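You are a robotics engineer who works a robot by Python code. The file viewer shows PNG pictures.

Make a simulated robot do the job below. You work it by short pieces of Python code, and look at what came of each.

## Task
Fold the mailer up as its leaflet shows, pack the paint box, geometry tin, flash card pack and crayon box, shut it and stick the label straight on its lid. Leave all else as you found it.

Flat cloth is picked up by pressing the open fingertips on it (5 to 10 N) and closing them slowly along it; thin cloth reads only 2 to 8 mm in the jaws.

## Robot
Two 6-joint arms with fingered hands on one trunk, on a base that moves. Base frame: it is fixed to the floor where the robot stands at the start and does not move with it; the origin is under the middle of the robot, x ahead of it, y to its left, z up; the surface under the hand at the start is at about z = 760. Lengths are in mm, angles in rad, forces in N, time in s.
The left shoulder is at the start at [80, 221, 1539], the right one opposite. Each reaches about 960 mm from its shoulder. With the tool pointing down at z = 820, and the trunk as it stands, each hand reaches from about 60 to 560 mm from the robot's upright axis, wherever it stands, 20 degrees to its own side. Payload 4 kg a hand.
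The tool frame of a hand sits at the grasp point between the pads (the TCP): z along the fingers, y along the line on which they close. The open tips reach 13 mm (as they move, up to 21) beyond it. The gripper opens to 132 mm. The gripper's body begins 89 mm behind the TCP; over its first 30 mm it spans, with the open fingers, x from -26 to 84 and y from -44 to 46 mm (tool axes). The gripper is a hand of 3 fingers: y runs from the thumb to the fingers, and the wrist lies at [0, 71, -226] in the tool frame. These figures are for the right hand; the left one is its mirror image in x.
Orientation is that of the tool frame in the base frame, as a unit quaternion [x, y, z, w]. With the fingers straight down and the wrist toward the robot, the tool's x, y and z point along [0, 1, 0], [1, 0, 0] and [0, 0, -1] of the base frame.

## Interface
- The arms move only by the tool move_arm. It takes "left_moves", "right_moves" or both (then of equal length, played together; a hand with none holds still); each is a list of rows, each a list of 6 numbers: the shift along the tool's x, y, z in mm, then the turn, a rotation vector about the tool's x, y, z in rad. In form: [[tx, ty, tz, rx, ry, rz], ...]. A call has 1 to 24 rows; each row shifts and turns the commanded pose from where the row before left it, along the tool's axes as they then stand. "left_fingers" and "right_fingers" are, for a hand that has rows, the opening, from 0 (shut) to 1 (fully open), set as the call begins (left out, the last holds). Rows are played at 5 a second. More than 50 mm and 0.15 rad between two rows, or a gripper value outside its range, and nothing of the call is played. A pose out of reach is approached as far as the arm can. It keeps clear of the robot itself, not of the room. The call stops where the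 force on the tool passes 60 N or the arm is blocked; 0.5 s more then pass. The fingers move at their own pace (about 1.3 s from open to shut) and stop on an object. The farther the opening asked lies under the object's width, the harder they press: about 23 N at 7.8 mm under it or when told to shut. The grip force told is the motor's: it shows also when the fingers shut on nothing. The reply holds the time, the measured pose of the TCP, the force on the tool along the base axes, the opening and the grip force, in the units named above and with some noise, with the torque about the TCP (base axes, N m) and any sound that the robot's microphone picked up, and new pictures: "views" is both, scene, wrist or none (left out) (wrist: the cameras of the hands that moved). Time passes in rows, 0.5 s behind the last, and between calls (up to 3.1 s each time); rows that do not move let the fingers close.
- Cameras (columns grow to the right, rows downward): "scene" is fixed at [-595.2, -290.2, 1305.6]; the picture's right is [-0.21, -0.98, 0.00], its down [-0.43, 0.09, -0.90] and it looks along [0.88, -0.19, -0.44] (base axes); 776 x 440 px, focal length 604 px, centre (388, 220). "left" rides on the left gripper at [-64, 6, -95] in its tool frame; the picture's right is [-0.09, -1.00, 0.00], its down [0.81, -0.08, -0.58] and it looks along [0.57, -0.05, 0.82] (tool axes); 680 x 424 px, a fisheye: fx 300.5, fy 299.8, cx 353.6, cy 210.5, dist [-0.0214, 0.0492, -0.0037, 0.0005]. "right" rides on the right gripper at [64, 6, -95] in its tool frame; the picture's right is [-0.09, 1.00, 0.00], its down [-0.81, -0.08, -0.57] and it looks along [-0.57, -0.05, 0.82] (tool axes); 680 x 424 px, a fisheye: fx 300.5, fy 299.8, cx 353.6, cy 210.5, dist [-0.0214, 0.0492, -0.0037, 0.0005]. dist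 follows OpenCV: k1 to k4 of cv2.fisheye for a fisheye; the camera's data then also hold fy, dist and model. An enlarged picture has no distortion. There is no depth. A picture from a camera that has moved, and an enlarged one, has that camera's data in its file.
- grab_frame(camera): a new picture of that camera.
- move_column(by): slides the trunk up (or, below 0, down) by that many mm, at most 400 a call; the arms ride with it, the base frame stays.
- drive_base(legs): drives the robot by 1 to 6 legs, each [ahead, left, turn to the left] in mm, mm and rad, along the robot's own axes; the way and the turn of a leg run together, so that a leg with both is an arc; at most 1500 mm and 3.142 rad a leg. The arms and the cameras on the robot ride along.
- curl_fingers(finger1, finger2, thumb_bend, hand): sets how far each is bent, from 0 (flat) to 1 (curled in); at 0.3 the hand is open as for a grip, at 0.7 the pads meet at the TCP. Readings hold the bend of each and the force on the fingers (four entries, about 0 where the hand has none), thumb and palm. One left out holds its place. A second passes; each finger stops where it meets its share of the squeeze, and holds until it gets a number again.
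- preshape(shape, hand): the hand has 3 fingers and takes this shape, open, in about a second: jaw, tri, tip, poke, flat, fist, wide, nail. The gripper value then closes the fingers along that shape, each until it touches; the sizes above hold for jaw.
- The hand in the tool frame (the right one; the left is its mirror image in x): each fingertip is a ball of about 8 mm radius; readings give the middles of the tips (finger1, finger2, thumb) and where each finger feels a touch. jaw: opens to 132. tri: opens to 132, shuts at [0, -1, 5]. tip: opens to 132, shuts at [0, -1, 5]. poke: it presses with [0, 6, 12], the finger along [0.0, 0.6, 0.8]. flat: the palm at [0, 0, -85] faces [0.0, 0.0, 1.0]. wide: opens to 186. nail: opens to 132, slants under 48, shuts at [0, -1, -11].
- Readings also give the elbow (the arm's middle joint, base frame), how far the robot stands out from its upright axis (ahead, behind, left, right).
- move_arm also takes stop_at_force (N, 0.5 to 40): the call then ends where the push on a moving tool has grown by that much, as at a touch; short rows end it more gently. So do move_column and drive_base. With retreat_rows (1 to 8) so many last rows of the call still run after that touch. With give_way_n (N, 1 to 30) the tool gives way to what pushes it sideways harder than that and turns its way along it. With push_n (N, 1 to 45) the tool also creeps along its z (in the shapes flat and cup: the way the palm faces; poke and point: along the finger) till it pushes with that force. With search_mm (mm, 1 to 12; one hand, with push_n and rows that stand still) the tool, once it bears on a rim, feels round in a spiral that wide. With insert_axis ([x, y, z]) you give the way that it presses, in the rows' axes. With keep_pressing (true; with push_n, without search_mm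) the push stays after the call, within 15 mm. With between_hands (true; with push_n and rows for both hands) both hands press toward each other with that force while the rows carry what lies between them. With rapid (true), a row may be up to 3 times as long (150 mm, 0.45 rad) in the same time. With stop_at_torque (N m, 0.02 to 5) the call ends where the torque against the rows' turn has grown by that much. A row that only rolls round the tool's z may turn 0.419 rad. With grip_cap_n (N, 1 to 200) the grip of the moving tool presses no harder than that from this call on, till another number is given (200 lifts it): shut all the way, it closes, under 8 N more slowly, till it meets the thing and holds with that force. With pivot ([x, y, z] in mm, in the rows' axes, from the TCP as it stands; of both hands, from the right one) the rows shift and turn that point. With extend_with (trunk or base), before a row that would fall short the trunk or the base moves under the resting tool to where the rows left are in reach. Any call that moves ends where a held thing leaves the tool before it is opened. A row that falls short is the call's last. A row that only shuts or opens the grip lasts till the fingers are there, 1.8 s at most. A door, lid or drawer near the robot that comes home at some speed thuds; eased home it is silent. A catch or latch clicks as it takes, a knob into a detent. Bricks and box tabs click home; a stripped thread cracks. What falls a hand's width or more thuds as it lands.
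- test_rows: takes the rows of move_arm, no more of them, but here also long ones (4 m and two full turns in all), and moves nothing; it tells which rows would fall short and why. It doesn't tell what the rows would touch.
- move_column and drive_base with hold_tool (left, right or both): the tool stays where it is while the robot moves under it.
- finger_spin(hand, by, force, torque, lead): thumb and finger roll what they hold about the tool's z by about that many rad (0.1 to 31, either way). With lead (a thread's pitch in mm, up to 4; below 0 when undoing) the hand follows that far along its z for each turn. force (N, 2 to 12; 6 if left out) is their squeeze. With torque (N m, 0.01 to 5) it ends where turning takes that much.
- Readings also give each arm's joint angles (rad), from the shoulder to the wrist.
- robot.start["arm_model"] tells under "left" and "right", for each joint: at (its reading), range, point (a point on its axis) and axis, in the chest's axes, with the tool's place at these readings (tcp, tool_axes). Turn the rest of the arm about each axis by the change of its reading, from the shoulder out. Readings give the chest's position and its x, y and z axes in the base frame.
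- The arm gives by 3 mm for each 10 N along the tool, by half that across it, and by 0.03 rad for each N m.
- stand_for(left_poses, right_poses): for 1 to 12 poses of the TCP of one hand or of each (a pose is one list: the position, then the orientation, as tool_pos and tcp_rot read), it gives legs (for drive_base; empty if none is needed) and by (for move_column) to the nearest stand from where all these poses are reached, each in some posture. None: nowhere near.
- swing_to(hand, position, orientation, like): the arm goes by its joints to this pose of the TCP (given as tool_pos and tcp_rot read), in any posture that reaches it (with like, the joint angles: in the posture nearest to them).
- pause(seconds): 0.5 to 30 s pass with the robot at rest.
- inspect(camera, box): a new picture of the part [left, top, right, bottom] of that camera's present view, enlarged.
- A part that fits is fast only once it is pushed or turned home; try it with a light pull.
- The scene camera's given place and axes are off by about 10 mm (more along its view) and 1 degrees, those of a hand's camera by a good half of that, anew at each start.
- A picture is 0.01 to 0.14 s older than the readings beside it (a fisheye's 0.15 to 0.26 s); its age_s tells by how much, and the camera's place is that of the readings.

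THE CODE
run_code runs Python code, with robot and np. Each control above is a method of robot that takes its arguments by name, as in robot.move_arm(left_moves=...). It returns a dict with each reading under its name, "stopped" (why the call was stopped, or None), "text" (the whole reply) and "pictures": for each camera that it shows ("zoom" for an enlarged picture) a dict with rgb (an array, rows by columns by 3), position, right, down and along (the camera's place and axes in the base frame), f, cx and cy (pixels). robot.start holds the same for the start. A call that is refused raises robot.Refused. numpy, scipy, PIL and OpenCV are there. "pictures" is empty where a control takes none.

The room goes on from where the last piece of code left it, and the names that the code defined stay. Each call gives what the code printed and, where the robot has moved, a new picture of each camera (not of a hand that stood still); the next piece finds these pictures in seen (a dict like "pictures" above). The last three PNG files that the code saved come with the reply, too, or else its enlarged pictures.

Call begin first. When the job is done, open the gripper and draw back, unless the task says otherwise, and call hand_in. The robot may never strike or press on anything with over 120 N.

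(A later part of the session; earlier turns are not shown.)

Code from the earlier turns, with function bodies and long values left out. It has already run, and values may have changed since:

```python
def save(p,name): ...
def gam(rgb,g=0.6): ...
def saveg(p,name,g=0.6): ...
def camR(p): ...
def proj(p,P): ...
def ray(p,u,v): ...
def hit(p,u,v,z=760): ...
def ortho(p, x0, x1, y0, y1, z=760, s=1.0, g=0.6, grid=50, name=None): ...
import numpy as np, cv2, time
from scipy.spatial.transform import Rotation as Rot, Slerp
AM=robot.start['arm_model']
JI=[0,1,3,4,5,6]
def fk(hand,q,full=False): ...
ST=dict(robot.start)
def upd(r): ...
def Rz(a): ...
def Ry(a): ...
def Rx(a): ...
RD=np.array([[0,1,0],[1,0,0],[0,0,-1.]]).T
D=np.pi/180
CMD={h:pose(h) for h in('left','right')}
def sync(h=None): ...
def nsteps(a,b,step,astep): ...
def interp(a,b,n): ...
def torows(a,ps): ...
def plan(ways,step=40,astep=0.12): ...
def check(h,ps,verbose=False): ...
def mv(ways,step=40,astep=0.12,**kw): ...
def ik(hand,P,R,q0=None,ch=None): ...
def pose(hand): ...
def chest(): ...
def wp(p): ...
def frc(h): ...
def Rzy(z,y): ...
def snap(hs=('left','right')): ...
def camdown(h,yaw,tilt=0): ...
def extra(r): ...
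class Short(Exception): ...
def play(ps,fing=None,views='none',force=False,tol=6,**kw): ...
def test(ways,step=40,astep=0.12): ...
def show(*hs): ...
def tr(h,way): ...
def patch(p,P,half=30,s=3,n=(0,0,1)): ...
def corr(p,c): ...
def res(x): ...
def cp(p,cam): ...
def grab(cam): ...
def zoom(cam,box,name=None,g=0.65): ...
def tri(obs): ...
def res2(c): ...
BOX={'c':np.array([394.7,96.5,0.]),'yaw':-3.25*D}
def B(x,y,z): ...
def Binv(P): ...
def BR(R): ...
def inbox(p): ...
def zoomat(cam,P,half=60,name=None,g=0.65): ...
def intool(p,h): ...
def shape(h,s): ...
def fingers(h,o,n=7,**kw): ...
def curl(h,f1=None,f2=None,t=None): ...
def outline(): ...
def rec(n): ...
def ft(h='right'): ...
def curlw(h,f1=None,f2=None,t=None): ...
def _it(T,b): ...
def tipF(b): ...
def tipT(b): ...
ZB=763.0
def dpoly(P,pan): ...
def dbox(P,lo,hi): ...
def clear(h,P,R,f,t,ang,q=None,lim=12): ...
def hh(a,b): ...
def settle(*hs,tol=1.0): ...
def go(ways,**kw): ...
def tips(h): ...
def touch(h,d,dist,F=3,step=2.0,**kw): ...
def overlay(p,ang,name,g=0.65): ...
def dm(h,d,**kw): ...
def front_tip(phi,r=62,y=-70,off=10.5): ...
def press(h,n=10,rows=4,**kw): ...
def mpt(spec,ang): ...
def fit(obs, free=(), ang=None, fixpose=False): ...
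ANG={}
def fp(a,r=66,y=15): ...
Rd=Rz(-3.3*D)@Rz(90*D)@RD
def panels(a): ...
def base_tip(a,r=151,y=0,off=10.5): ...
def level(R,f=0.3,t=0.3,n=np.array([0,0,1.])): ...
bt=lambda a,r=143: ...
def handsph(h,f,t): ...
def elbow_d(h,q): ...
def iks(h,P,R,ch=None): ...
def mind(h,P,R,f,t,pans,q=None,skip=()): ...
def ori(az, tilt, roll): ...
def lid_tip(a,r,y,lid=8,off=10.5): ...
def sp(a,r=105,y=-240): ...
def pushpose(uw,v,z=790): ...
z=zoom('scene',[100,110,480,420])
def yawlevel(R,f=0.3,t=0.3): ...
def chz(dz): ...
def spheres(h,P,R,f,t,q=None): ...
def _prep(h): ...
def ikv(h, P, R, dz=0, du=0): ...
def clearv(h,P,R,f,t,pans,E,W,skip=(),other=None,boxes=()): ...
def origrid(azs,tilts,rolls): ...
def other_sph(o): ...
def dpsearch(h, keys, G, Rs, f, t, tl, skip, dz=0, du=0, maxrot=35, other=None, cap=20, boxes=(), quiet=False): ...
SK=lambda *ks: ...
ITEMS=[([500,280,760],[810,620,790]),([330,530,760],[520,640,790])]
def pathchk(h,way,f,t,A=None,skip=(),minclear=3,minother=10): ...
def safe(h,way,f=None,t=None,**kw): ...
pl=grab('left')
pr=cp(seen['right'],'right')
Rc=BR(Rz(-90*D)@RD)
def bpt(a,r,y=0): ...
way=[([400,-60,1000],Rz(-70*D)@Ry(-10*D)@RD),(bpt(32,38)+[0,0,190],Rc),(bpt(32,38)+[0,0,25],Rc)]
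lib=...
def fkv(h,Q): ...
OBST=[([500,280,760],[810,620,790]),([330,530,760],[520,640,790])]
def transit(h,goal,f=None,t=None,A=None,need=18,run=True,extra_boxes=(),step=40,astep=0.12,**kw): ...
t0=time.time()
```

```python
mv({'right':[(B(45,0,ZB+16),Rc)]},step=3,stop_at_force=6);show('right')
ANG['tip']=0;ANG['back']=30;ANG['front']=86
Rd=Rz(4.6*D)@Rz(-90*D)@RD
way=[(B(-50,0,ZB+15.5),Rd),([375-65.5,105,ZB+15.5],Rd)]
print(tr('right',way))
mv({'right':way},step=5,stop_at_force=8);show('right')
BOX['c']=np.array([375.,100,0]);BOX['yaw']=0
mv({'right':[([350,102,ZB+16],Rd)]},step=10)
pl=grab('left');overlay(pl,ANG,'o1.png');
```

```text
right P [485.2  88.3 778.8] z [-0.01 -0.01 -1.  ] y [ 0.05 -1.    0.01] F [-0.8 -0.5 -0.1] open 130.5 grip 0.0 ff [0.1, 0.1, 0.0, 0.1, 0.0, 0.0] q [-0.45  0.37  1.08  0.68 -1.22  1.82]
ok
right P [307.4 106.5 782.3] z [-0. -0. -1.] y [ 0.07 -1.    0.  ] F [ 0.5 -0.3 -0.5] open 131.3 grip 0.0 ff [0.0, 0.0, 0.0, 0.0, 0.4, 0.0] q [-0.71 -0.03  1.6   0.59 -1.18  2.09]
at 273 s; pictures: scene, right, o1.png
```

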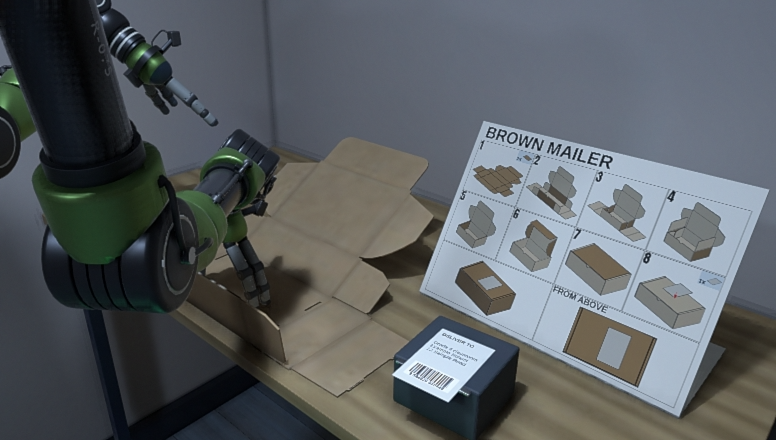

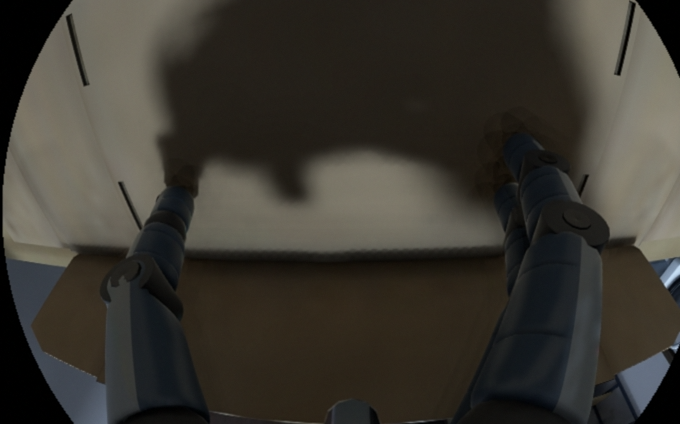

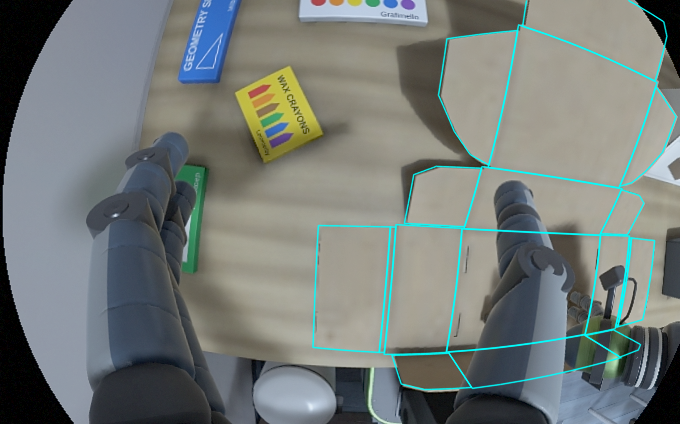

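```python
pr=cp(seen['right'],'right')
fit([(pr,(60,122.5,ZB),(70,16)),(pr,(27,122.5,ZB),(86,85)),(pr,(-27,122.5,ZB),(121,181)),(pr,(27,-122.5,ZB),(618,74)),(pr,(-27,-122.5,ZB),(586,175)),(pl,('lid',118.5,159),(518,29)),(pl,('dustL',127,73.5),(447,40))],['back'])
Rh=level(BR(Ry(-17*D)@Rz(-90*D)@RD));Ph=B(-12,5,ZB+8)-Rh@tipT(.3)+Rh@[0,-75,0]*[1,1,0]
go({'right':[(Ph+[0,0,6],Rh)]});touch('right',[0,0,-1],15,F=3);press('right',15);show('right')
for a in(100,105,110): print(a,clear('right',*pose('right'),.3,.3,dict(ANG,back=a,lid=8),np.array(ST['right_joint angles'])))
AS=[22,30,45,60,75,90,102]
G,Rs=origrid(range(-120,-59,8),range(56,97,8),range(-80,-9,10))
keys=[(lid_tip(a,250,95,0 if a<=30 else 8),[panels(dict(ANG,back=max(a,30),lid=0 if a<=30 else 8))]) for a in AS]
WP,v=dpsearch('left',keys,G,Rs,0.0,.5,tipT(.5),SK('lid','tuck'),boxes=ITEMS,other=other_sph('right'))
```

```text
box [378.1  95.6] 0.3 {'back': 28.4} res [1.1 1.7 2.4 1.4 1.4 5.8 2.6]
  ! stopped in row 6 (right hand): the force on the tool changed by as much as was asked; the commanded pose now lies on the row's line, as far along as the tool got
STOP: stopped in row 6 (right hand): the force on the tool changed by as much as was asked; the commanded pose now lies on the row's line, as far along as the tool got
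right P [366.  100.7 775.8] z [ 0.29 -0.02 -0.96] y [ 0.   -1.    0.03] F [-5.2  1.3 14.3] open 130.6 grip 0.1 ff [0.0, 8.7, 0.0, 0.0, 6.0, 0.0] q [-0.74 -0.05  1.58  0.41 -0.91  2.05]
100 {('ttip', 'base'): -1.0, ('ftip', 'base'): -2.0, ('cam', 'lid'): 9.0, ('ttip', 'TABLE'): 1.0, ('ftip', 'TABLE'): 0.0}
105 {('ttip', 'base'): -1.0, ('ftip', 'base'): -2.0, ('cam', 'lid'): -3.0, ('wrist', 'lid'): 8.0, ('wrist', 'tuck'): -1.0, ('ttip', 'TABLE'): 1.0, ('ftip', 'TABLE'): 0.0}
110 {('ttip', 'base'): -1.0, ('ftip', 'base'): -2.0, ('cam', 'lid'): -16.0, ('wrist', 'lid'): -10.0, ('wrist', 'tuck'): -25.0, ('ttip', 'TABLE'): 1.0, ('ftip', 'TABLE'): 0.0}
0 (-88, 56, -40) 14.7 cam-dustL mg 0.59 ed 462 [ 0.15  0.71  0.63  0.51 -0.99 -2.38]
1 (-96, 64, -50) 14.4 tmid-dustL mg 0.20 ed 474 [ 0.23  0.74  0.56  0.82 -1.07 -2.8 ]
2 (-96, 56, -50) 16.6 tmid-dustL mg 0.52 ed 391 [ 0.21  0.45  1.33  0.57 -1.4  -2.48]
3 (-96, 56, -50) 17.0 ttip-tuck mg 0.45 ed 352 [ 0.23  0.33  1.63  0.57 -1.56 -2.41]
4 (-96, 56, -50) 17.0 ttip-tuck mg 0.33 ed 309 [ 0.26  0.2   1.88  0.59 -1.67 -2.36]
5 (-96, 56, -50) 17.0 ttip-tuck mg 0.27 ed 258 [ 0.31  0.05  2.09  0.61 -1.74 -2.36]
6 (-96, 56, -50) 16.9 tmid-dustL mg 0.25 ed 210 [ 0.36 -0.09  2.21  0.63 -1.76 -2.41]
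at 279 s; pictures: scene, right
```

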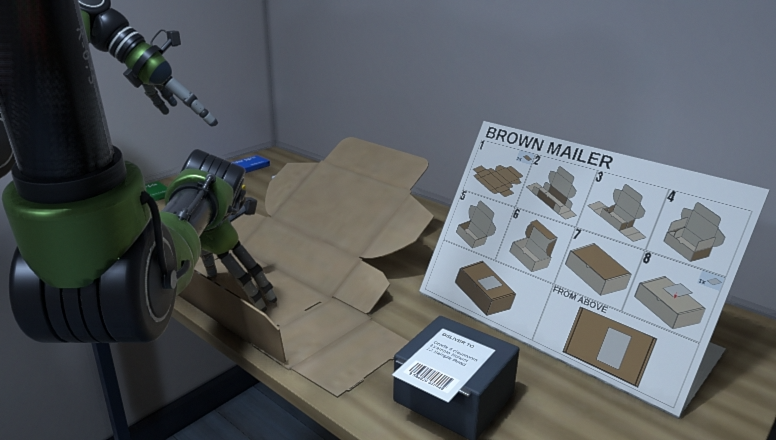

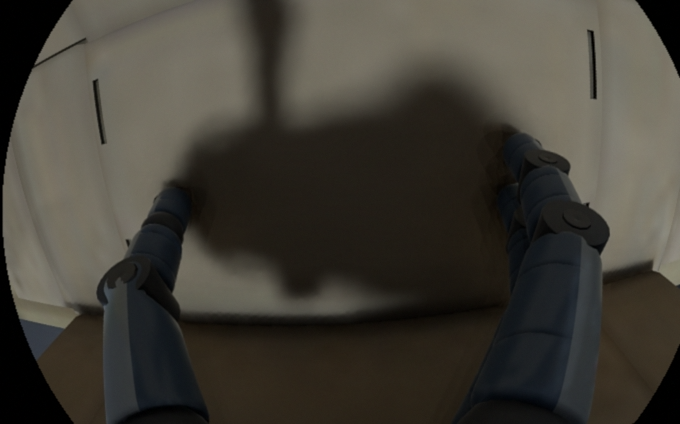

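```python
curlw('left',0,0,0.5);ft('left')
Rl=ori(-90,56,-44);tl=np.array(ST['left_fingertips'][2])
lp=lambda a,y=92,l=8,r=248:(lid_tip(a,r,y,l)-Rl@tl,Rl)
transit('left',lp(20,150,0),0,.5)
safe('left',[lp(20,92,0)],0,.5,stop_at_force=4,step=10)
for a,l in((28,0),(38,4),(50,8),(62,8)):
    mv({'left':[lp(a,92,l)]},step=12,tol=10)
    print(a,frc('left').round(1),ST['left_finger forces'][4],ST['left_fingertips'][2])
z=zoom('scene',[130,60,500,400]);overlay(z,dict(ANG,back=62,lid=8),'o1.png');
```

```text
[[-12.0, 102.6, -12.8], [12.3, 103.6, -12.7], [0.4, -42.6, 3.9]] [0.01, 0.0, 0.5] [0.0, 0.0, 0.0, 0.0, 0.1, 0.0] 0.0
Traceback (most recent call last):
  File "code68", line 5, in <module>
    transit('left',lp(20,150,0),0,.5)
    ~~~~~~~^^^^^^^^^^^^^^^^^^^^^^^^^^
Short: goal bad: clear 39 ttip-dustL elbow 511 margin 0.18 q [ 0.25  0.9   0.21  0.69 -0.85 -2.76]
at 281 s; pictures: scene
```

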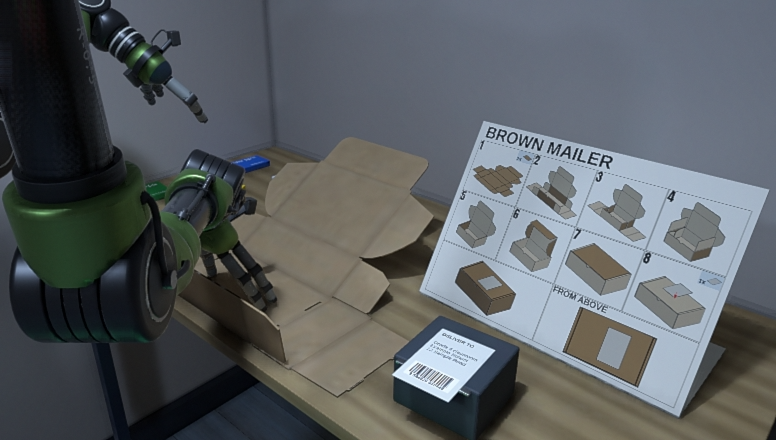

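```python
Rl0=ori(-76,56,-40)
lp=lambda a,y=92,l=8,r=248,R=None:(lid_tip(a,r,y,l)-(Rl if R is None else R)@tl,Rl if R is None else R)
for g in(lp(23,140,0,R=Rl0),lp(23,92,0,R=Rl0)): print(ikv('left',g[0][None],g[1][None])[:3],clear('left',*g,0,.5,ANG))
transit('left',lp(23,140,0,R=Rl0),0,.5)
safe('left',[lp(23,92,0,R=Rl0)],0,.5,stop_at_force=4,step=10,minclear=0)
for a,l,R in((29,0,Rl0),(38,4,ori(-83,56,-42)),(50,8,Rl),(62,8,Rl)):
    mv({'left':[lp(a,92,l,R=R)]},step=12,tol=10)
    print(a,frc('left').round(1),ST['left_finger forces'][4],ST['left_fingertips'][2])
z=zoom('scene',[130,60,500,400]);overlay(z,dict(ANG,back=62,lid=8),'o1.png');
```

```text
(array([[ 0.207,  0.572,  0.878,  0.415, -1.022, -2.159]]), array([0.843]), array([428.464])) {}
(array([[ 0.124,  0.539,  0.933,  0.371, -1.011, -2.059]]), array([0.898]), array([414.567])) {}
left transit rows 29 legs 1 min clear 23
left OK clear (12.4, 'tprox', 'dustL', '4/4') other (119, 'arm', 'wrist') elbow 412 margin 0.87 err 0 ok
29 [0.5 1.6 0.3] 0.1 [0.1, -42.0, 3.8]
38 [-0.3 -0.2 -1.1] 0.4 [0.1, -41.0, 4.2]
50 [ 1.8  0.1 -0.6] 0.6 [-0.3, -43.6, 5.2]
62 [ 0.9  0.1 -1.6] 0.9 [-0.1, -37.0, 6.8]
at 297 s; pictures: scene, left, o1.png
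```

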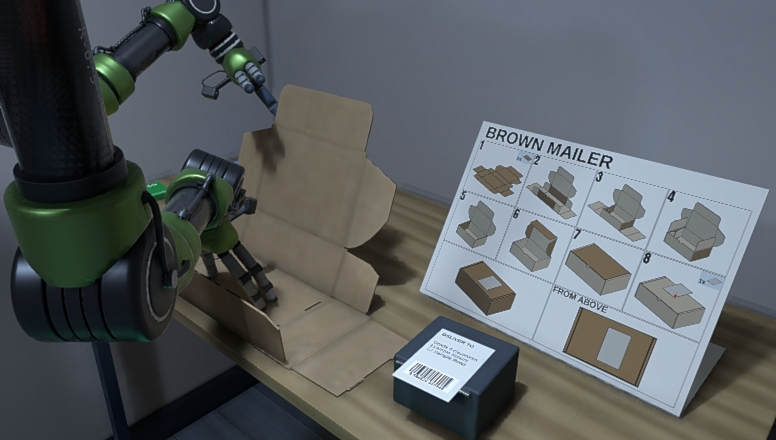

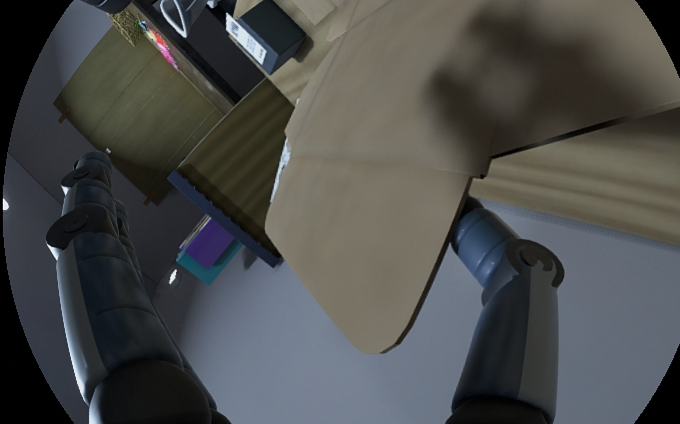

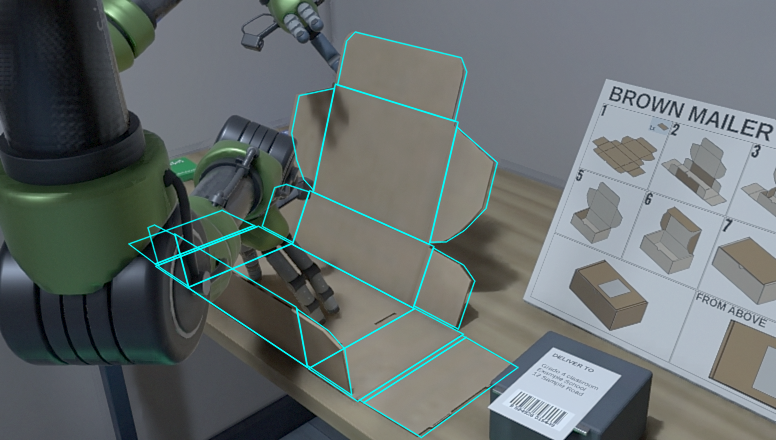

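```python
for a in(75,88,98):
    mv({'left':[lp(a,92,9)]},step=12,tol=10)
    print(a,frc('left').round(1),ST['left_finger forces'][4],ST['left_fingertips'][2],frc('right').round(1))
z=zoom('scene',[130,60,500,400]);overlay(z,dict(ANG,back=98,lid=9),'o1.png')
mv({'left':[lp(a,92,l) for a,l in((85,5),(72,2),(62,0),(54,0))]},step=14,tol=10);print(ST['left_finger forces'][4])
z=zoom('scene',[130,60,500,400]);overlay(z,dict(ANG,back=62,lid=0),'o2.png');
```

```text
75 [1.4 0.1 0. ] 1.0 [-0.1, -37.0, 6.8] [-2.7  0.5 17.4]
88 [ 1.1  0.1 -0.4] 1.0 [-0.1, -37.0, 6.8] [-1.4  1.3 15.4]
98 [2.1 0.5 0.2] 0.8 [-0.1, -37.0, 6.8] [-1.4 -1.6 14.9]
0.0
at 306 s; pictures: scene, left, o1.png, o2.png
```

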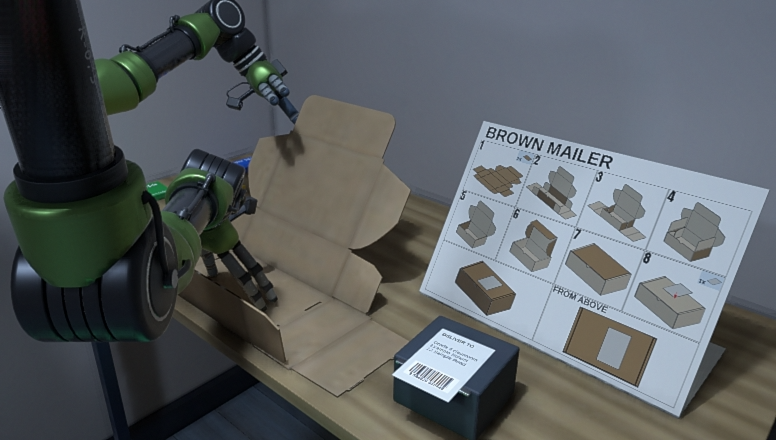

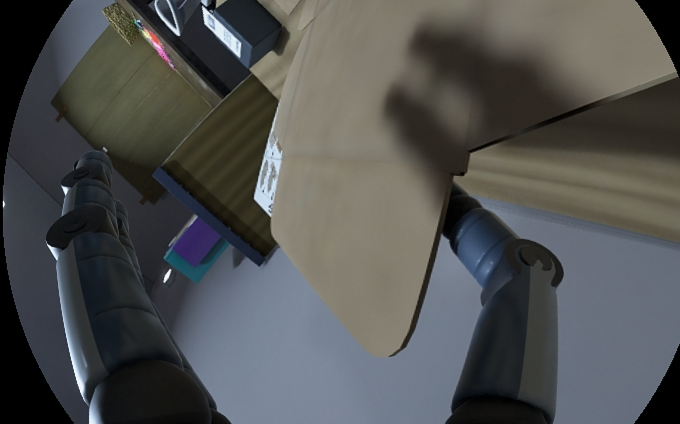

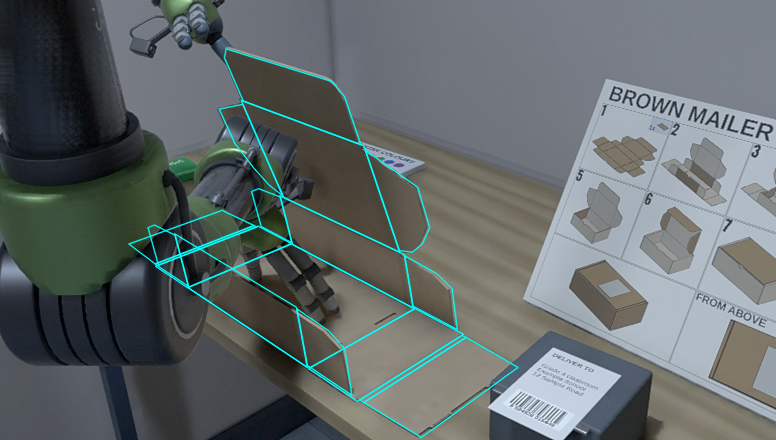

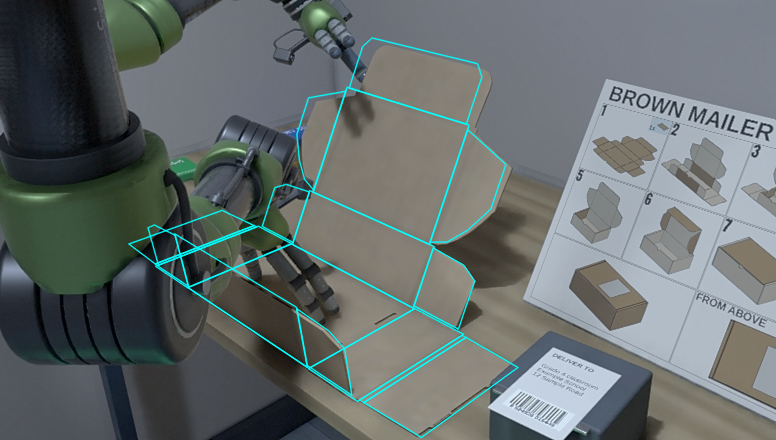

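```python
ANG['back']=60;ANG['lid']=-2
sw=[panels(dict(ANG,back=a,lid=7)) for a in(60,90,105,115,125,134)]
Gh=[];Ph=[];Rh=[]
for x,y in((0,-225),(0,-240),(0,-255),(10,-240)):
    for lean in(10,20,30):
        for hd in(-20,-30,-40,-50):
            R=level(BR(Rz(hd*D)@Rx(lean*D)@RD))
            Gh.append((x,y,lean,hd));Rh.append(R);Ph.append(B(x,y,ZB+8)-R@tipT(.3)+R@[0,-75,0]*[1,1,0])
Ph=np.array(Ph);Rh=np.array(Rh);q,mg,ed,E,W=ikv('right',Ph,Rh);ok=np.where((mg>0.08)&(ed>128))[0]
c,w=clearv('right',Ph[ok],Rh[ok],.3,.3,sw,E[ok],W[ok],[(('ftip','ttip','fmid','tmid'),('base','sideR','inR','stripR','TABLE'))])
for i in np.argsort(-c)[:6]: print(Gh[ok[i]],round(c[i],1),w[i],round(mg[ok[i]],2),round(ed[ok[i]]),Binv(Ph[ok[i]]+Rh[ok[i]]@[-12,74,5]).round(0))
```

```text
(0, -240, 30, -50) 15.5 ttip-sideR 0.28 172 [  38. -304.  771.]
(10, -240, 30, -40) 15.5 ttip-sideR 0.16 200 [  59. -297.  771.]
(10, -240, 30, -50) 15.5 ttip-sideR 0.28 181 [  48. -304.  771.]
(0, -240, 30, -40) 14.5 tmid-earFR 0.15 192 [  49. -297.  771.]
(10, -240, 20, -50) 9.3 cam-dustR 0.21 202 [  48. -304.  771.]
(0, -255, 10, -50) 5.9 fmid-DISP 0.1 220 [  38. -319.  771.]
at 306 s; pictures: none, as the robot has not moved
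```

```python
RHo=level(BR(Rz(-45*D)@Rx(30*D)@RD));PHo=B(7,-234,ZB+8)-RHo@tipT(.3)+RHo@[0,-75,0]*[1,1,0]
print(clearv('right',PHo[None],RHo[None],.3,.3,sw,*ikv('right',PHo[None],RHo[None])[3:],[(('ftip','ttip','fmid','tmid'),('base','sideR','inR','stripR','TABLE'))]))
sync('right');dm('right',[0,0,30],step=15)
transit('right',(PHo+[0,0,30],RHo),.3,.3)
safe('right',[(PHo+[0,0,7],RHo)],.3,.3)
touch('right',[0,0,-1],20,F=3);press('right',18);show('right');print([Binv(t).round(0) for t in tips('right')])
z=zoom('scene',[130,60,500,400]);overlay(z,ANG,'o1.png');
```

```text
(array([11.884]), array(['cam-dustR'], dtype=object))
OFF right [-0.3 -2.5 -6.1] 0.002
Traceback (most recent call last):
  File "code72", line 4, in <module>
    sync('right');dm('right',[0,0,30],step=15)
                  ~~^^^^^^^^^^^^^^^^^^^^^^^^^^
  File "code29", line 2, in dm
    def dm(h,d,**kw): return mv({h:[(CMD[h][0]+np.array(d,float),None)]},**kw)
                             ~~^^^^^^^^^^^^^^^^^^^^^^^^^^^^^^^^^^^^^^^^^^^^^^^
Short: ended off
at 308 s; pictures: scene, right
```

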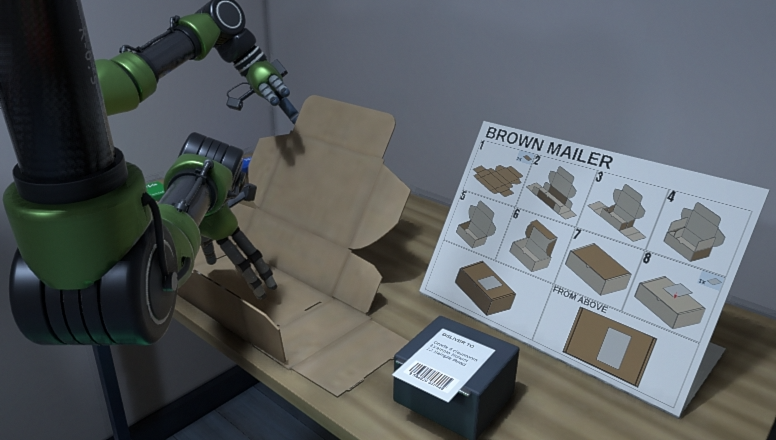

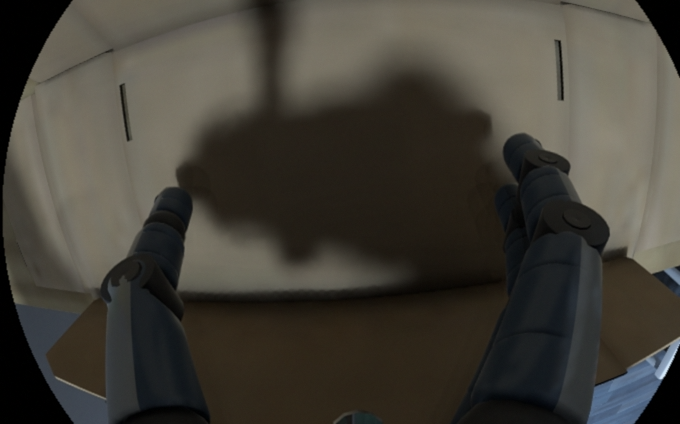

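```python
def release(h,d=(0,0,30)):
    sync(h);mv({h:[(CMD[h][0]+np.array(d,float),None)]},step=15,tol=20);sync(h)
transit('right',(PHo+[0,0,30],RHo),.3,.3)
safe('right',[(PHo+[0,0,7],RHo)],.3,.3)
touch('right',[0,0,-1],20,F=3);press('right',18);show('right');print([Binv(t).round(0) for t in tips('right')])
z=zoom('scene',[130,60,500,400]);overlay(z,ANG,'o1.png');
```

```text
right transit rows 9 legs 3 min clear 21
right OK clear (6.5, 'ttip', 'sideR', '2/2') other (301, 'cam', 'ftip') elbow 184 margin 0.19 err 0 ok
  ! stopped in row 6 (right hand): the force on the tool changed by as much as was asked; the commanded pose now lies on the row's line, as far along as the tool got
STOP: stopped in row 6 (right hand): the force on the tool changed by as much as was asked; the commanded pose now lies on the row's line, as far along as the tool got
right P [ 385.6 -139.3  777.4] z [ 0.38  0.33 -0.86] y [ 0.69 -0.72  0.03] F [-4.4 -4.1 15.1] open 131.7 grip 0.1 ff [0.0, 5.5, 0.1, 0.0, 10.0, 0.1] q [ 0.19 -0.15  1.62  0.76 -1.78  0.46]
[array([  67., -280.,  781.]), array([  52., -294.,  769.]), array([ -45., -178.,  771.])]
at 317 s; pictures: scene, right, o1.png
```

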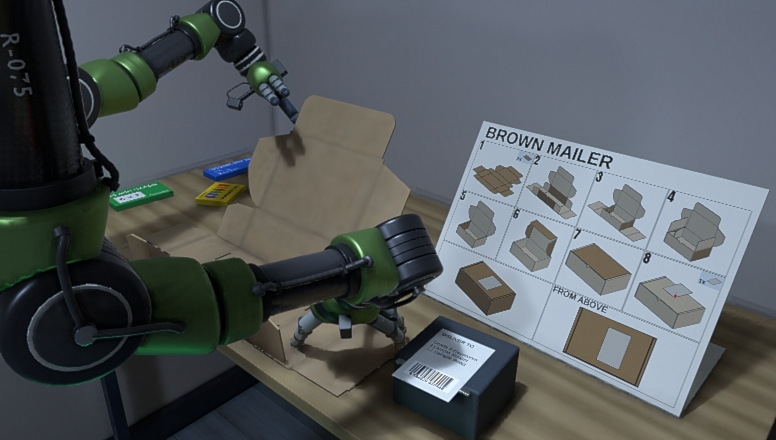

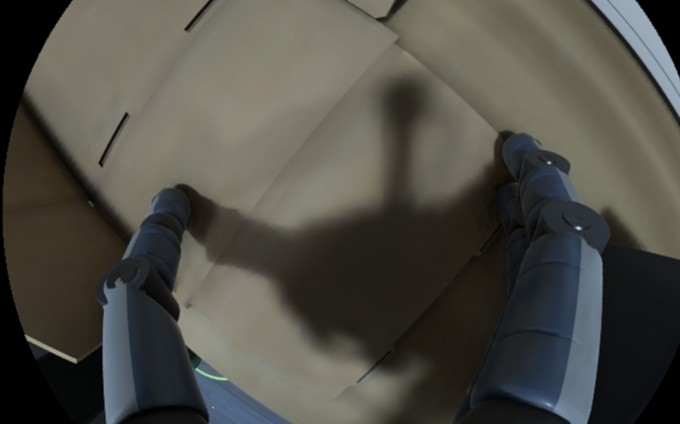

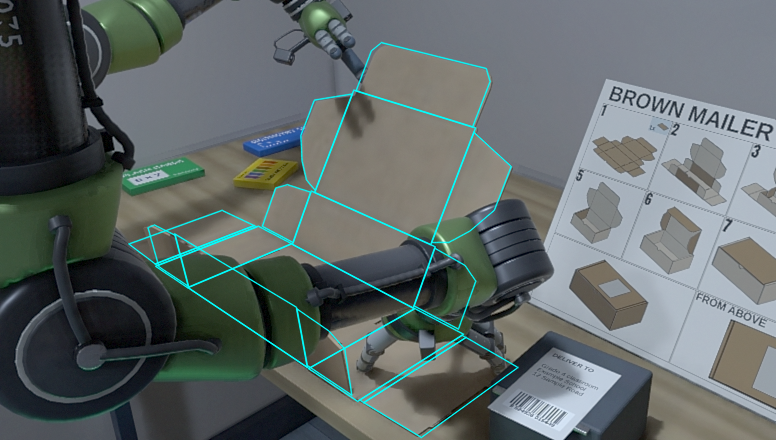

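```python
tl=np.array(ST['left_fingertips'][2])
AS=[60,80,100,112,122,131]
G,Rs=origrid(range(-120,-59,6),range(44,81,6),range(-68,-9,8))
keys=[(lid_tip(a,246,92,0 if a<=60 else 7),[panels(dict(ANG,back=a,lid=0 if a<=60 else 7))]) for a in AS]
WP,v=dpsearch('left',keys,G,Rs,0.0,.52,tl,SK('lid','tuck'),boxes=ITEMS,other=other_sph('right'),maxrot=20)
print(tr('left',WP))
```

```text
0 (-120, 68, -44) 19.4 ttip-tuck mg 0.22 ed 460 [ 0.25  0.68  0.92  0.77 -1.65 -2.78]
1 (-114, 56, -52) 19.5 ttip-tuck mg 0.21 ed 341 [ 0.28  0.29  1.74  0.72 -1.8  -2.65]
2 (-108, 50, -60) 19.6 ttip-tuck mg 0.23 ed 243 [ 0.33  0.01  2.11  0.71 -1.77 -2.72]
3 (-108, 44, -60) 19.7 ttip-tuck mg 0.20 ed 188 [ 0.33 -0.15  2.26  0.63 -1.75 -2.8 ]
4 (-114, 44, -52) 19.3 ttip-dustL mg 0.19 ed 164 [ 0.33 -0.22  2.29  0.57 -1.79 -2.81]
5 (-114, 44, -44) 18.7 ttip-dustL mg 0.25 ed 134 [ 0.32 -0.31  2.31  0.47 -1.76 -2.75]
ok
at 317 s; pictures: scene
```

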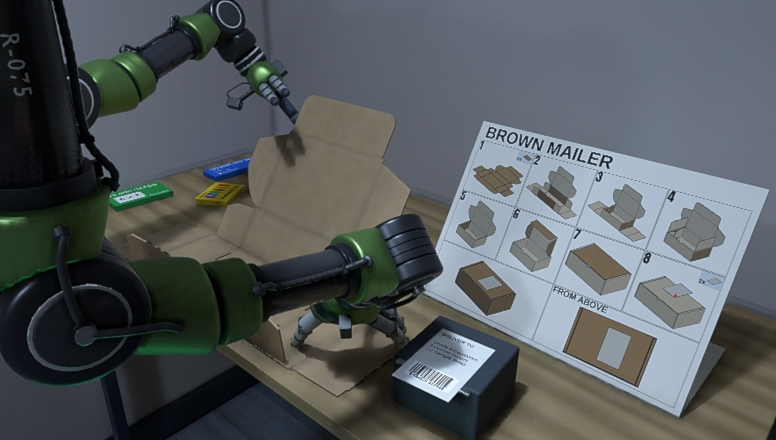

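```python
def lq(a,l):
    R=ori(np.interp(a,[54,80,100,112],[-90,-100,-108,-114]),np.interp(a,[54,80,100,112],[56,54,50,44]),-45)
    return (lid_tip(a,246,92,l)-R@tl,R)
print(tr('left',[lq(a,7) for a in(70,85,100,112,122,131)]))
for a,l in((64,2),(80,5),(95,7),(108,8),(120,8)):
    mv({'left':[lq(a,l)]},step=12,tol=10)
    print(a,frc('left').round(1),ST['left_finger forces'][4],ST['left_fingertips'][2])
z=zoom('scene',[100,100,470,400]);overlay(z,dict(ANG,back=120,lid=8),'o1.png');
```

```text
ok
64 [-0.1 -1.5  0.3] 0.2 [-0.1, -37.0, 6.8]
80 [ 0.3 -0.7  1. ] 0.4 [-0.1, -37.0, 6.8]
95 [0.6 0.3 0.6] 0.5 [-0.1, -37.0, 6.8]
108 [ 0.6  0.1 -0.3] 0.8 [-0.1, -37.0, 6.8]
120 [-0.   0.5 -0.2] 0.8 [-0.1, -37.0, 6.8]
at 326 s; pictures: scene, left, o1.png
```

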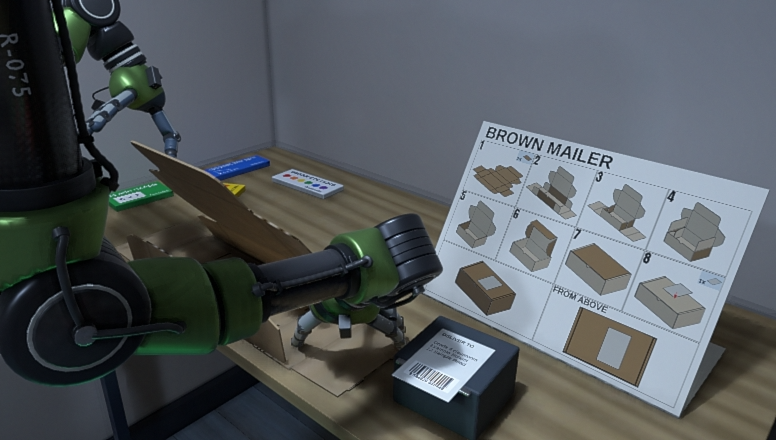

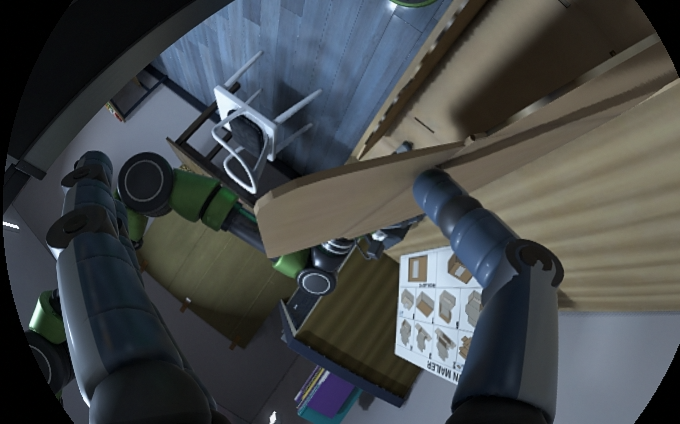

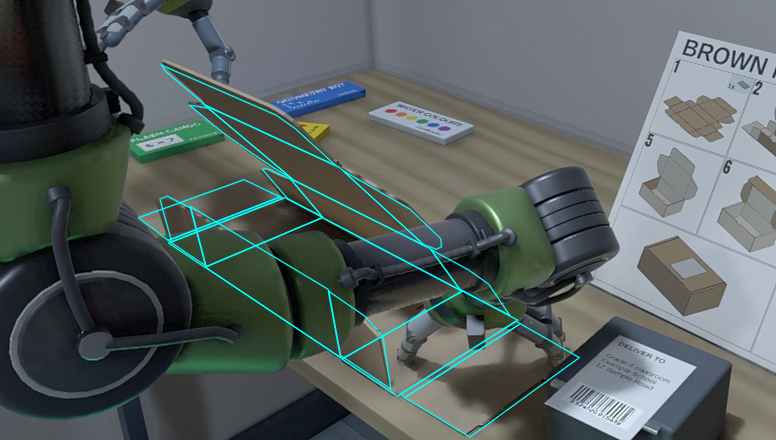

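```python
mv({'left':[lq(129,8)]},step=12,tol=10);print(ST['left_finger forces'][4])
mv({'left':[lq(a,l) for a,l in((115,5),(100,3),(88,0),(76,0))]},step=14,tol=10);print(ST['left_finger forces'][4])
z=zoom('scene',[130,60,500,400]);overlay(z,dict(ANG,back=88,lid=0),'o1.png');
```

```text
0.8
0.0
at 332 s; pictures: scene, left, o1.png
```

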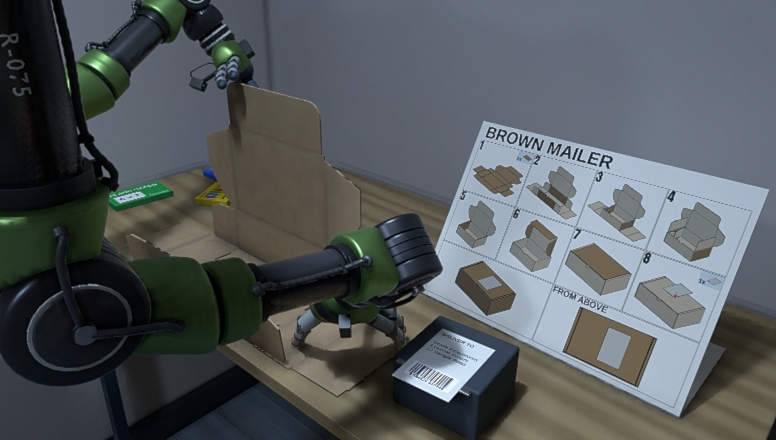

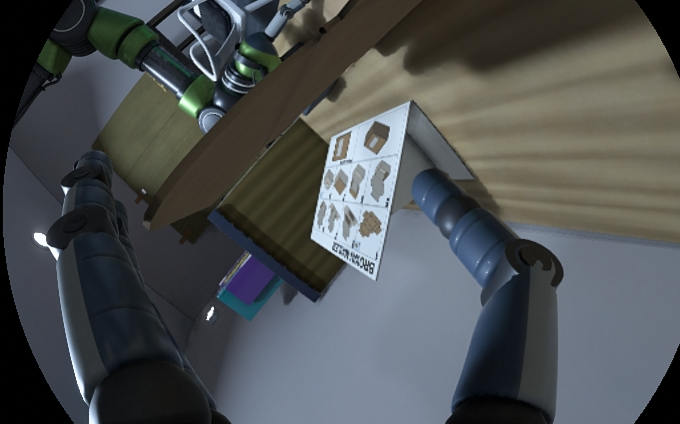

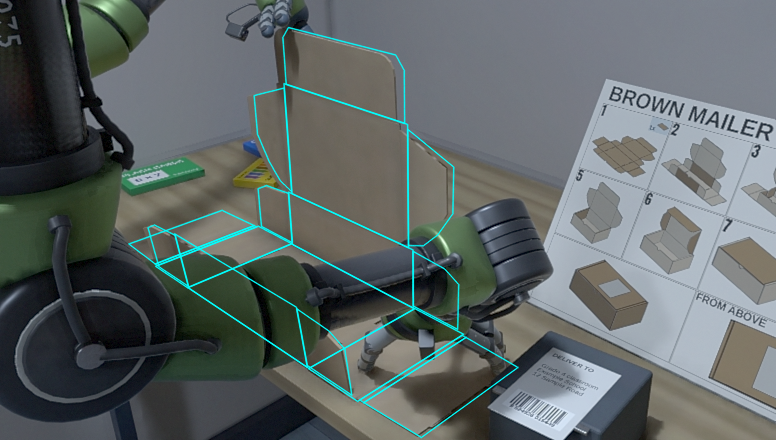

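```python
ANG.update(back=89,lid=1,front=86)
def ptip(name,A,a,b,off=10.5):
    # point on the outer side of a panel (the side one pushes to raise its angle)
    p0=panels(A)[name];A2=dict(A);k=name;A2[k]=A.get(k,0)+1;p1=panels(A2)[name]
    X=p0[0]+a*p0[1]+b*p0[2];n=np.cross(p0[1],p0[2]);d=(p1[0]+a*p1[1]+b*p1[2])-X
    return B(*(X-np.sign(n@d)*n*off))
ES=[-12,0,25,50,75,100,118,132]
def earkeys(name,h=28,r=64,A=None):
    A=ANG if A is None else A
    return [(ptip(name,dict(A,**{name:e}),h,r),[panels(dict(A,**{name:max(e,0)}))]) for e in ES]
G,Rs=origrid(range(-135,16,15),range(20,81,15),range(-135,136,22))
so=other_sph('right');t0=time.time()
for name in('earFL','earBL'):
  for t in(0.0,0.3,0.5):
    print(name,t);dpsearch('left',earkeys(name),G,Rs,0.0,t,tipT(t),SK(name),boxes=ITEMS,other=so,maxrot=30)
print(time.time()-t0)
```

```text
earFL 0.0
0 (0, 35, 85) 18.7 ttip-TABLE mg 0.19 ed 132 [ 1.02 -0.32  1.75  0.76 -1.82  0.28]
1 (0, 35, 85) 17.0 ttip-earFL mg 0.20 ed 139 [ 0.98 -0.29  1.73  0.78 -1.8   0.31]
2 (0, 35, 85) 17.0 ttip-earFL mg 0.26 ed 150 [ 0.9  -0.25  1.71  0.8  -1.75  0.39]
3 (0, 35, 85) 17.0 ttip-earFL mg 0.32 ed 154 [ 0.8  -0.24  1.7   0.82 -1.69  0.46]
4 (0, 35, 85) 17.0 ttip-earFL mg 0.39 ed 150 [ 0.7  -0.25  1.71  0.84 -1.62  0.53]
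5 (0, 20, 85) 17.0 ttip-earFL mg 0.32 ed 177 [ 0.52 -0.18  1.71  0.73 -1.68  0.87]
6 (0, 20, 85) 17.0 ttip-earFL mg 0.36 ed 165 [ 0.47 -0.21  1.74  0.73 -1.65  0.9 ]
7 (0, 20, 85) 17.0 ttip-earFL mg 0.39 ed 154 [ 0.43 -0.24  1.77  0.73 -1.62  0.92]
earFL 0.3
0 (-90, 65, -25) 19.4 ttip-TABLE mg 0.31 ed 130 [ 0.83 -0.3   1.84  0.53 -1.69 -2.65]
1 (-90, 65, -25) 17.0 ttip-earFL mg 0.32 ed 141 [ 0.8  -0.27  1.82  0.53 -1.69 -2.62]
2 (-90, 65, -25) 17.0 ttip-earFL mg 0.34 ed 159 [ 0.73 -0.22  1.79  0.54 -1.66 -2.55]
3 (-90, 65, -25) 17.0 ttip-earFL mg 0.38 ed 169 [ 0.64 -0.2   1.77  0.55 -1.62 -2.48]
4 (-90, 65, -25) 17.0 ttip-earFL mg 0.43 ed 170 [ 0.55 -0.19  1.77  0.55 -1.58 -2.4 ]
5 (-90, 65, -25) 17.0 ttip-earFL mg 0.47 ed 163 [ 0.46 -0.22  1.79  0.55 -1.53 -2.32]
6 (-90, 65, -25) 17.0 ttip-earFL mg 0.51 ed 153 [ 0.41 -0.25  1.81  0.55 -1.5  -2.28]
7 (-90, 65, -25) 17.0 ttip-earFL mg 0.53 ed 143 [ 0.37 -0.28  1.84  0.54 -1.47 -2.25]
earFL 0.5
0 (-75, 65, -3) 19.4 ttip-TABLE mg 0.32 ed 143 [ 0.79 -0.27  1.76  0.39 -1.69 -2.13]
1 (-75, 65, -3) 17.0 ttip-earFL mg 0.32 ed 154 [ 0.77 -0.24  1.74  0.4  -1.69 -2.1 ]
2 (-75, 65, -3) 17.0 ttip-earFL mg 0.34 ed 172 [ 0.7  -0.19  1.7   0.41 -1.67 -2.04]
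3 (-75, 65, -3) 17.0 ttip-earFL mg 0.36 ed 183 [ 0.62 -0.16  1.68  0.42 -1.65 -1.96]
4 (-75, 65, -3) 17.0 ttip-earFL mg 0.39 ed 185 [ 0.53 -0.15  1.68  0.43 -1.61 -1.88]
5 (-75, 65, -3) 17.0 ttip-earFL mg 0.43 ed 178 [ 0.45 -0.18  1.7   0.43 -1.58 -1.8 ]
6 (-75, 65, -3) 17.0 ttip-earFL mg 0.46 ed 168 [ 0.39 -0.2   1.73  0.44 -1.55 -1.75]
7 (-75, 65, -3) 17.0 ttip-earFL mg 0.48 ed 158 [ 0.36 -0.24  1.75  0.44 -1.53 -1.72]
earBL 0.0
0 (-45, 65, 63) 7.9 ttip-BX0 mg 0.30 ed 429 [ 0.53  0.54  0.62  0.78 -1.71 -0.7 ]
1 (-45, 65, 63) 17.0 ttip-earBL mg 0.26 ed 414 [ 0.54  0.49  0.71  0.78 -1.75 -0.68]
2 (-30, 65, 63) 17.0 ttip-earBL mg 0.28 ed 318 [ 0.63  0.2   1.14  0.87 -1.73 -0.45]
3 (-30, 65, 63) 17.0 ttip-earBL mg 0.26 ed 287 [ 0.64  0.12  1.25  0.87 -1.75 -0.44]
4 (-30, 65, 63) 17.0 ttip-earBL mg 0.26 ed 259 [ 0.62  0.04  1.35  0.88 -1.75 -0.41]
5 (-30, 65, 63) 17.0 ttip-earBL mg 0.30 ed 238 [ 0.56 -0.01  1.41  0.89 -1.71 -0.37]
6 (-30, 65, 63) 17.0 ttip-earBL mg 0.34 ed 230 [ 0.51 -0.03  1.43  0.91 -1.67 -0.34]
7 (-30, 65, 63) 17.0 ttip-earBL mg 0.37 ed 229 [ 0.47 -0.03  1.43  0.92 -1.64 -0.31]
earBL 0.3
0 (-105, 65, -25) 7.8 ttip-BX0 mg 0.43 ed 347 [ 0.44  0.29  1.19  0.54 -1.58 -2.57]
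1 (-105, 65, -25) 17.0 ttip-earBL mg 0.41 ed 336 [ 0.46  0.26  1.23  0.54 -1.6  -2.58]
2 (-105, 65, -25) 17.0 ttip-earBL mg 0.37 ed 309 [ 0.48  0.18  1.34  0.54 -1.64 -2.59]
3 (-105, 65, -25) 17.0 ttip-earBL mg 0.35 ed 280 [ 0.48  0.1   1.44  0.54 -1.66 -2.58]
4 (-105, 65, -25) 17.0 ttip-earBL mg 0.35 ed 254 [ 0.45  0.03  1.53  0.54 -1.65 -2.54]
5 (-105, 65, -25) 17.0 ttip-earBL mg 0.38 ed 237 [ 0.4  -0.01  1.58  0.55 -1.63 -2.49]
6 (-105, 65, -25) 17.0 ttip-earBL mg 0.41 ed 233 [ 0.34 -0.02  1.59  0.55 -1.6  -2.44]
7 (-105, 65, -25) 17.0 ttip-earBL mg 0.43 ed 234 [ 0.3  -0.02  1.58  0.55 -1.58 -2.41]
earBL 0.5
0 (-75, 50, -47) 7.9 ttip-BX0 mg 0.58 ed 235 [ 0.4  -0.02  1.55  0.42 -1.1  -2.42]
1 (-75, 50, -47) 16.9 ttip-earBL mg 0.56 ed 225 [ 0.42 -0.05  1.58  0.43 -1.11 -2.44]
2 (-90, 50, -25) 17.0 ttip-earBL mg 0.59 ed 258 [ 0.4   0.05  1.54  0.31 -1.42 -2.31]
3 (-90, 50, -25) 17.0 ttip-earBL mg 0.58 ed 231 [ 0.39 -0.03  1.62  0.31 -1.42 -2.3 ]
4 (-90, 50, -25) 17.0 ttip-earBL mg 0.59 ed 208 [ 0.35 -0.09  1.69  0.3  -1.41 -2.26]
5 (-90, 50, -25) 17.0 ttip-earBL mg 0.61 ed 195 [ 0.28 -0.13  1.73  0.29 -1.39 -2.19]
6 (-90, 50, -25) 17.0 ttip-earBL mg 0.63 ed 193 [ 0.22 -0.14  1.73  0.27 -1.38 -2.13]
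7 (-90, 50, -25) 17.0 ttip-earBL mg 0.64 ed 197 [ 0.17 -0.12  1.72  0.26 -1.36 -2.08]
22.139300107955933
at 332 s; pictures: none, as the robot has not moved
```

```python
def chkkeys(h,keys,Rf,f,t,tl,skip):
    so=other_sph('left' if h=='right' else 'right');out=[]
    for i,(X,pn) in enumerate(keys):
        R=Rf(i) if callable(Rf) else Rf;P=X-R@tl;q,mg,ed,E,W=ikv(h,P[None],R[None]);c,w=clearv(h,P[None],R[None],f,t,pn,E,W,skip,so)
        out.append('%.0f %s mg%.2f ed%d'%(c[0],w[0],mg[0],ed[0]))
    print(' | '.join(out))
Re=ori(-85,60,-25)
for name in('earFL','earBL'): chkkeys('left',earkeys(name),Re,0,.4,tipT(.4),SK(name))
mv({'left':[(CMD['left'][0]+[10,70,0],None)]},tol=12)
curlw('left',0,0,0.3);curlw('left',0,0,0.4);tl=np.array(ST['left_fingertips'][2]);print(tl)
def ep(name,e,R,h=28,r=64): return (ptip(name,dict(ANG,**{name:e}),h,r)-R@tl,R)
g=ep('earFL',-14,Re);transit('left',(g[0]+[-10,30,25],Re),0,.4)
safe('left',[g],0,.4)
def foldear(hand,name,R,emax=127,h=28):
    for e in(0,15,30,50,70,90,110,emax):
        r=mv({hand:[ep(name,e,R,h)]},step=8,tol=10,stop_at_force=8)
        print(e,frc(hand).round(1),ST[hand+'_finger forces'][4],ST[hand+'_fingertips'][2])
        if r['stopped']: return
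    mv({hand:[ep(name,e,R,h) for e in(110,92,74)]},step=10,tol=10)
foldear('left','earFL',Re)
ANG['earFL']=88
pl=grab('left');overlay(pl,ANG,'o1.png');
```

```text
19 ttip-TABLE mg0.42 ed115 | 17 ttip-earFL mg0.44 ed125 | 17 ttip-earFL mg0.46 ed144 | 17 ttip-earFL mg0.49 ed155 | 17 ttip-earFL mg0.53 ed158 | 17 ttip-earFL mg0.57 ed152 | 17 ttip-earFL mg0.61 ed144 | 17 ttip-earFL mg0.63 ed136
2 fprox-dustL mg0.60 ed290 | 16 tmid-earBL mg0.58 ed280 | 17 ttip-earBL mg0.56 ed254 | 17 ttip-earBL mg0.55 ed226 | 17 ttip-earBL mg0.56 ed201 | 13 cam-earFL mg0.59 ed186 | 10 cam-earFL mg0.62 ed183 | 14 cam-earFL mg0.64 ed186
[ -0.2 -57.4   3.7]
left transit rows 10 legs 2 min clear 25
left OK clear (15.3, 'tmid', 'earFL', '3/3') other (220, 'arm', 'arm') elbow 116 margin 0.36 err 0 ok
0 [-0.3 -0.  -0.3] 0.5 [-0.2, -57.4, 3.7]
15 [-1.6  1.2 -0.1] 0.9 [0.5, -59.3, 6.6]
30 [-1.3  0.7  0. ] 1.2 [-0.2, -58.7, 2.7]
50 [-0.6  0.8  0.4] 1.0 [0.5, -60.0, 2.8]
70 [-1.6  0.5  0. ] 0.9 [0.5, -60.0, 2.8]
90 [-0.2  0.9  0.3] 0.8 [0.5, -60.0, 2.8]
110 [0.  0.7 0.5] 0.8 [0.5, -60.0, 2.8]
127 [ 0.2  1.3 -0.8] 1.0 [-0.5, -60.9, 2.2]
at 355 s; pictures: scene, left, o1.png
```

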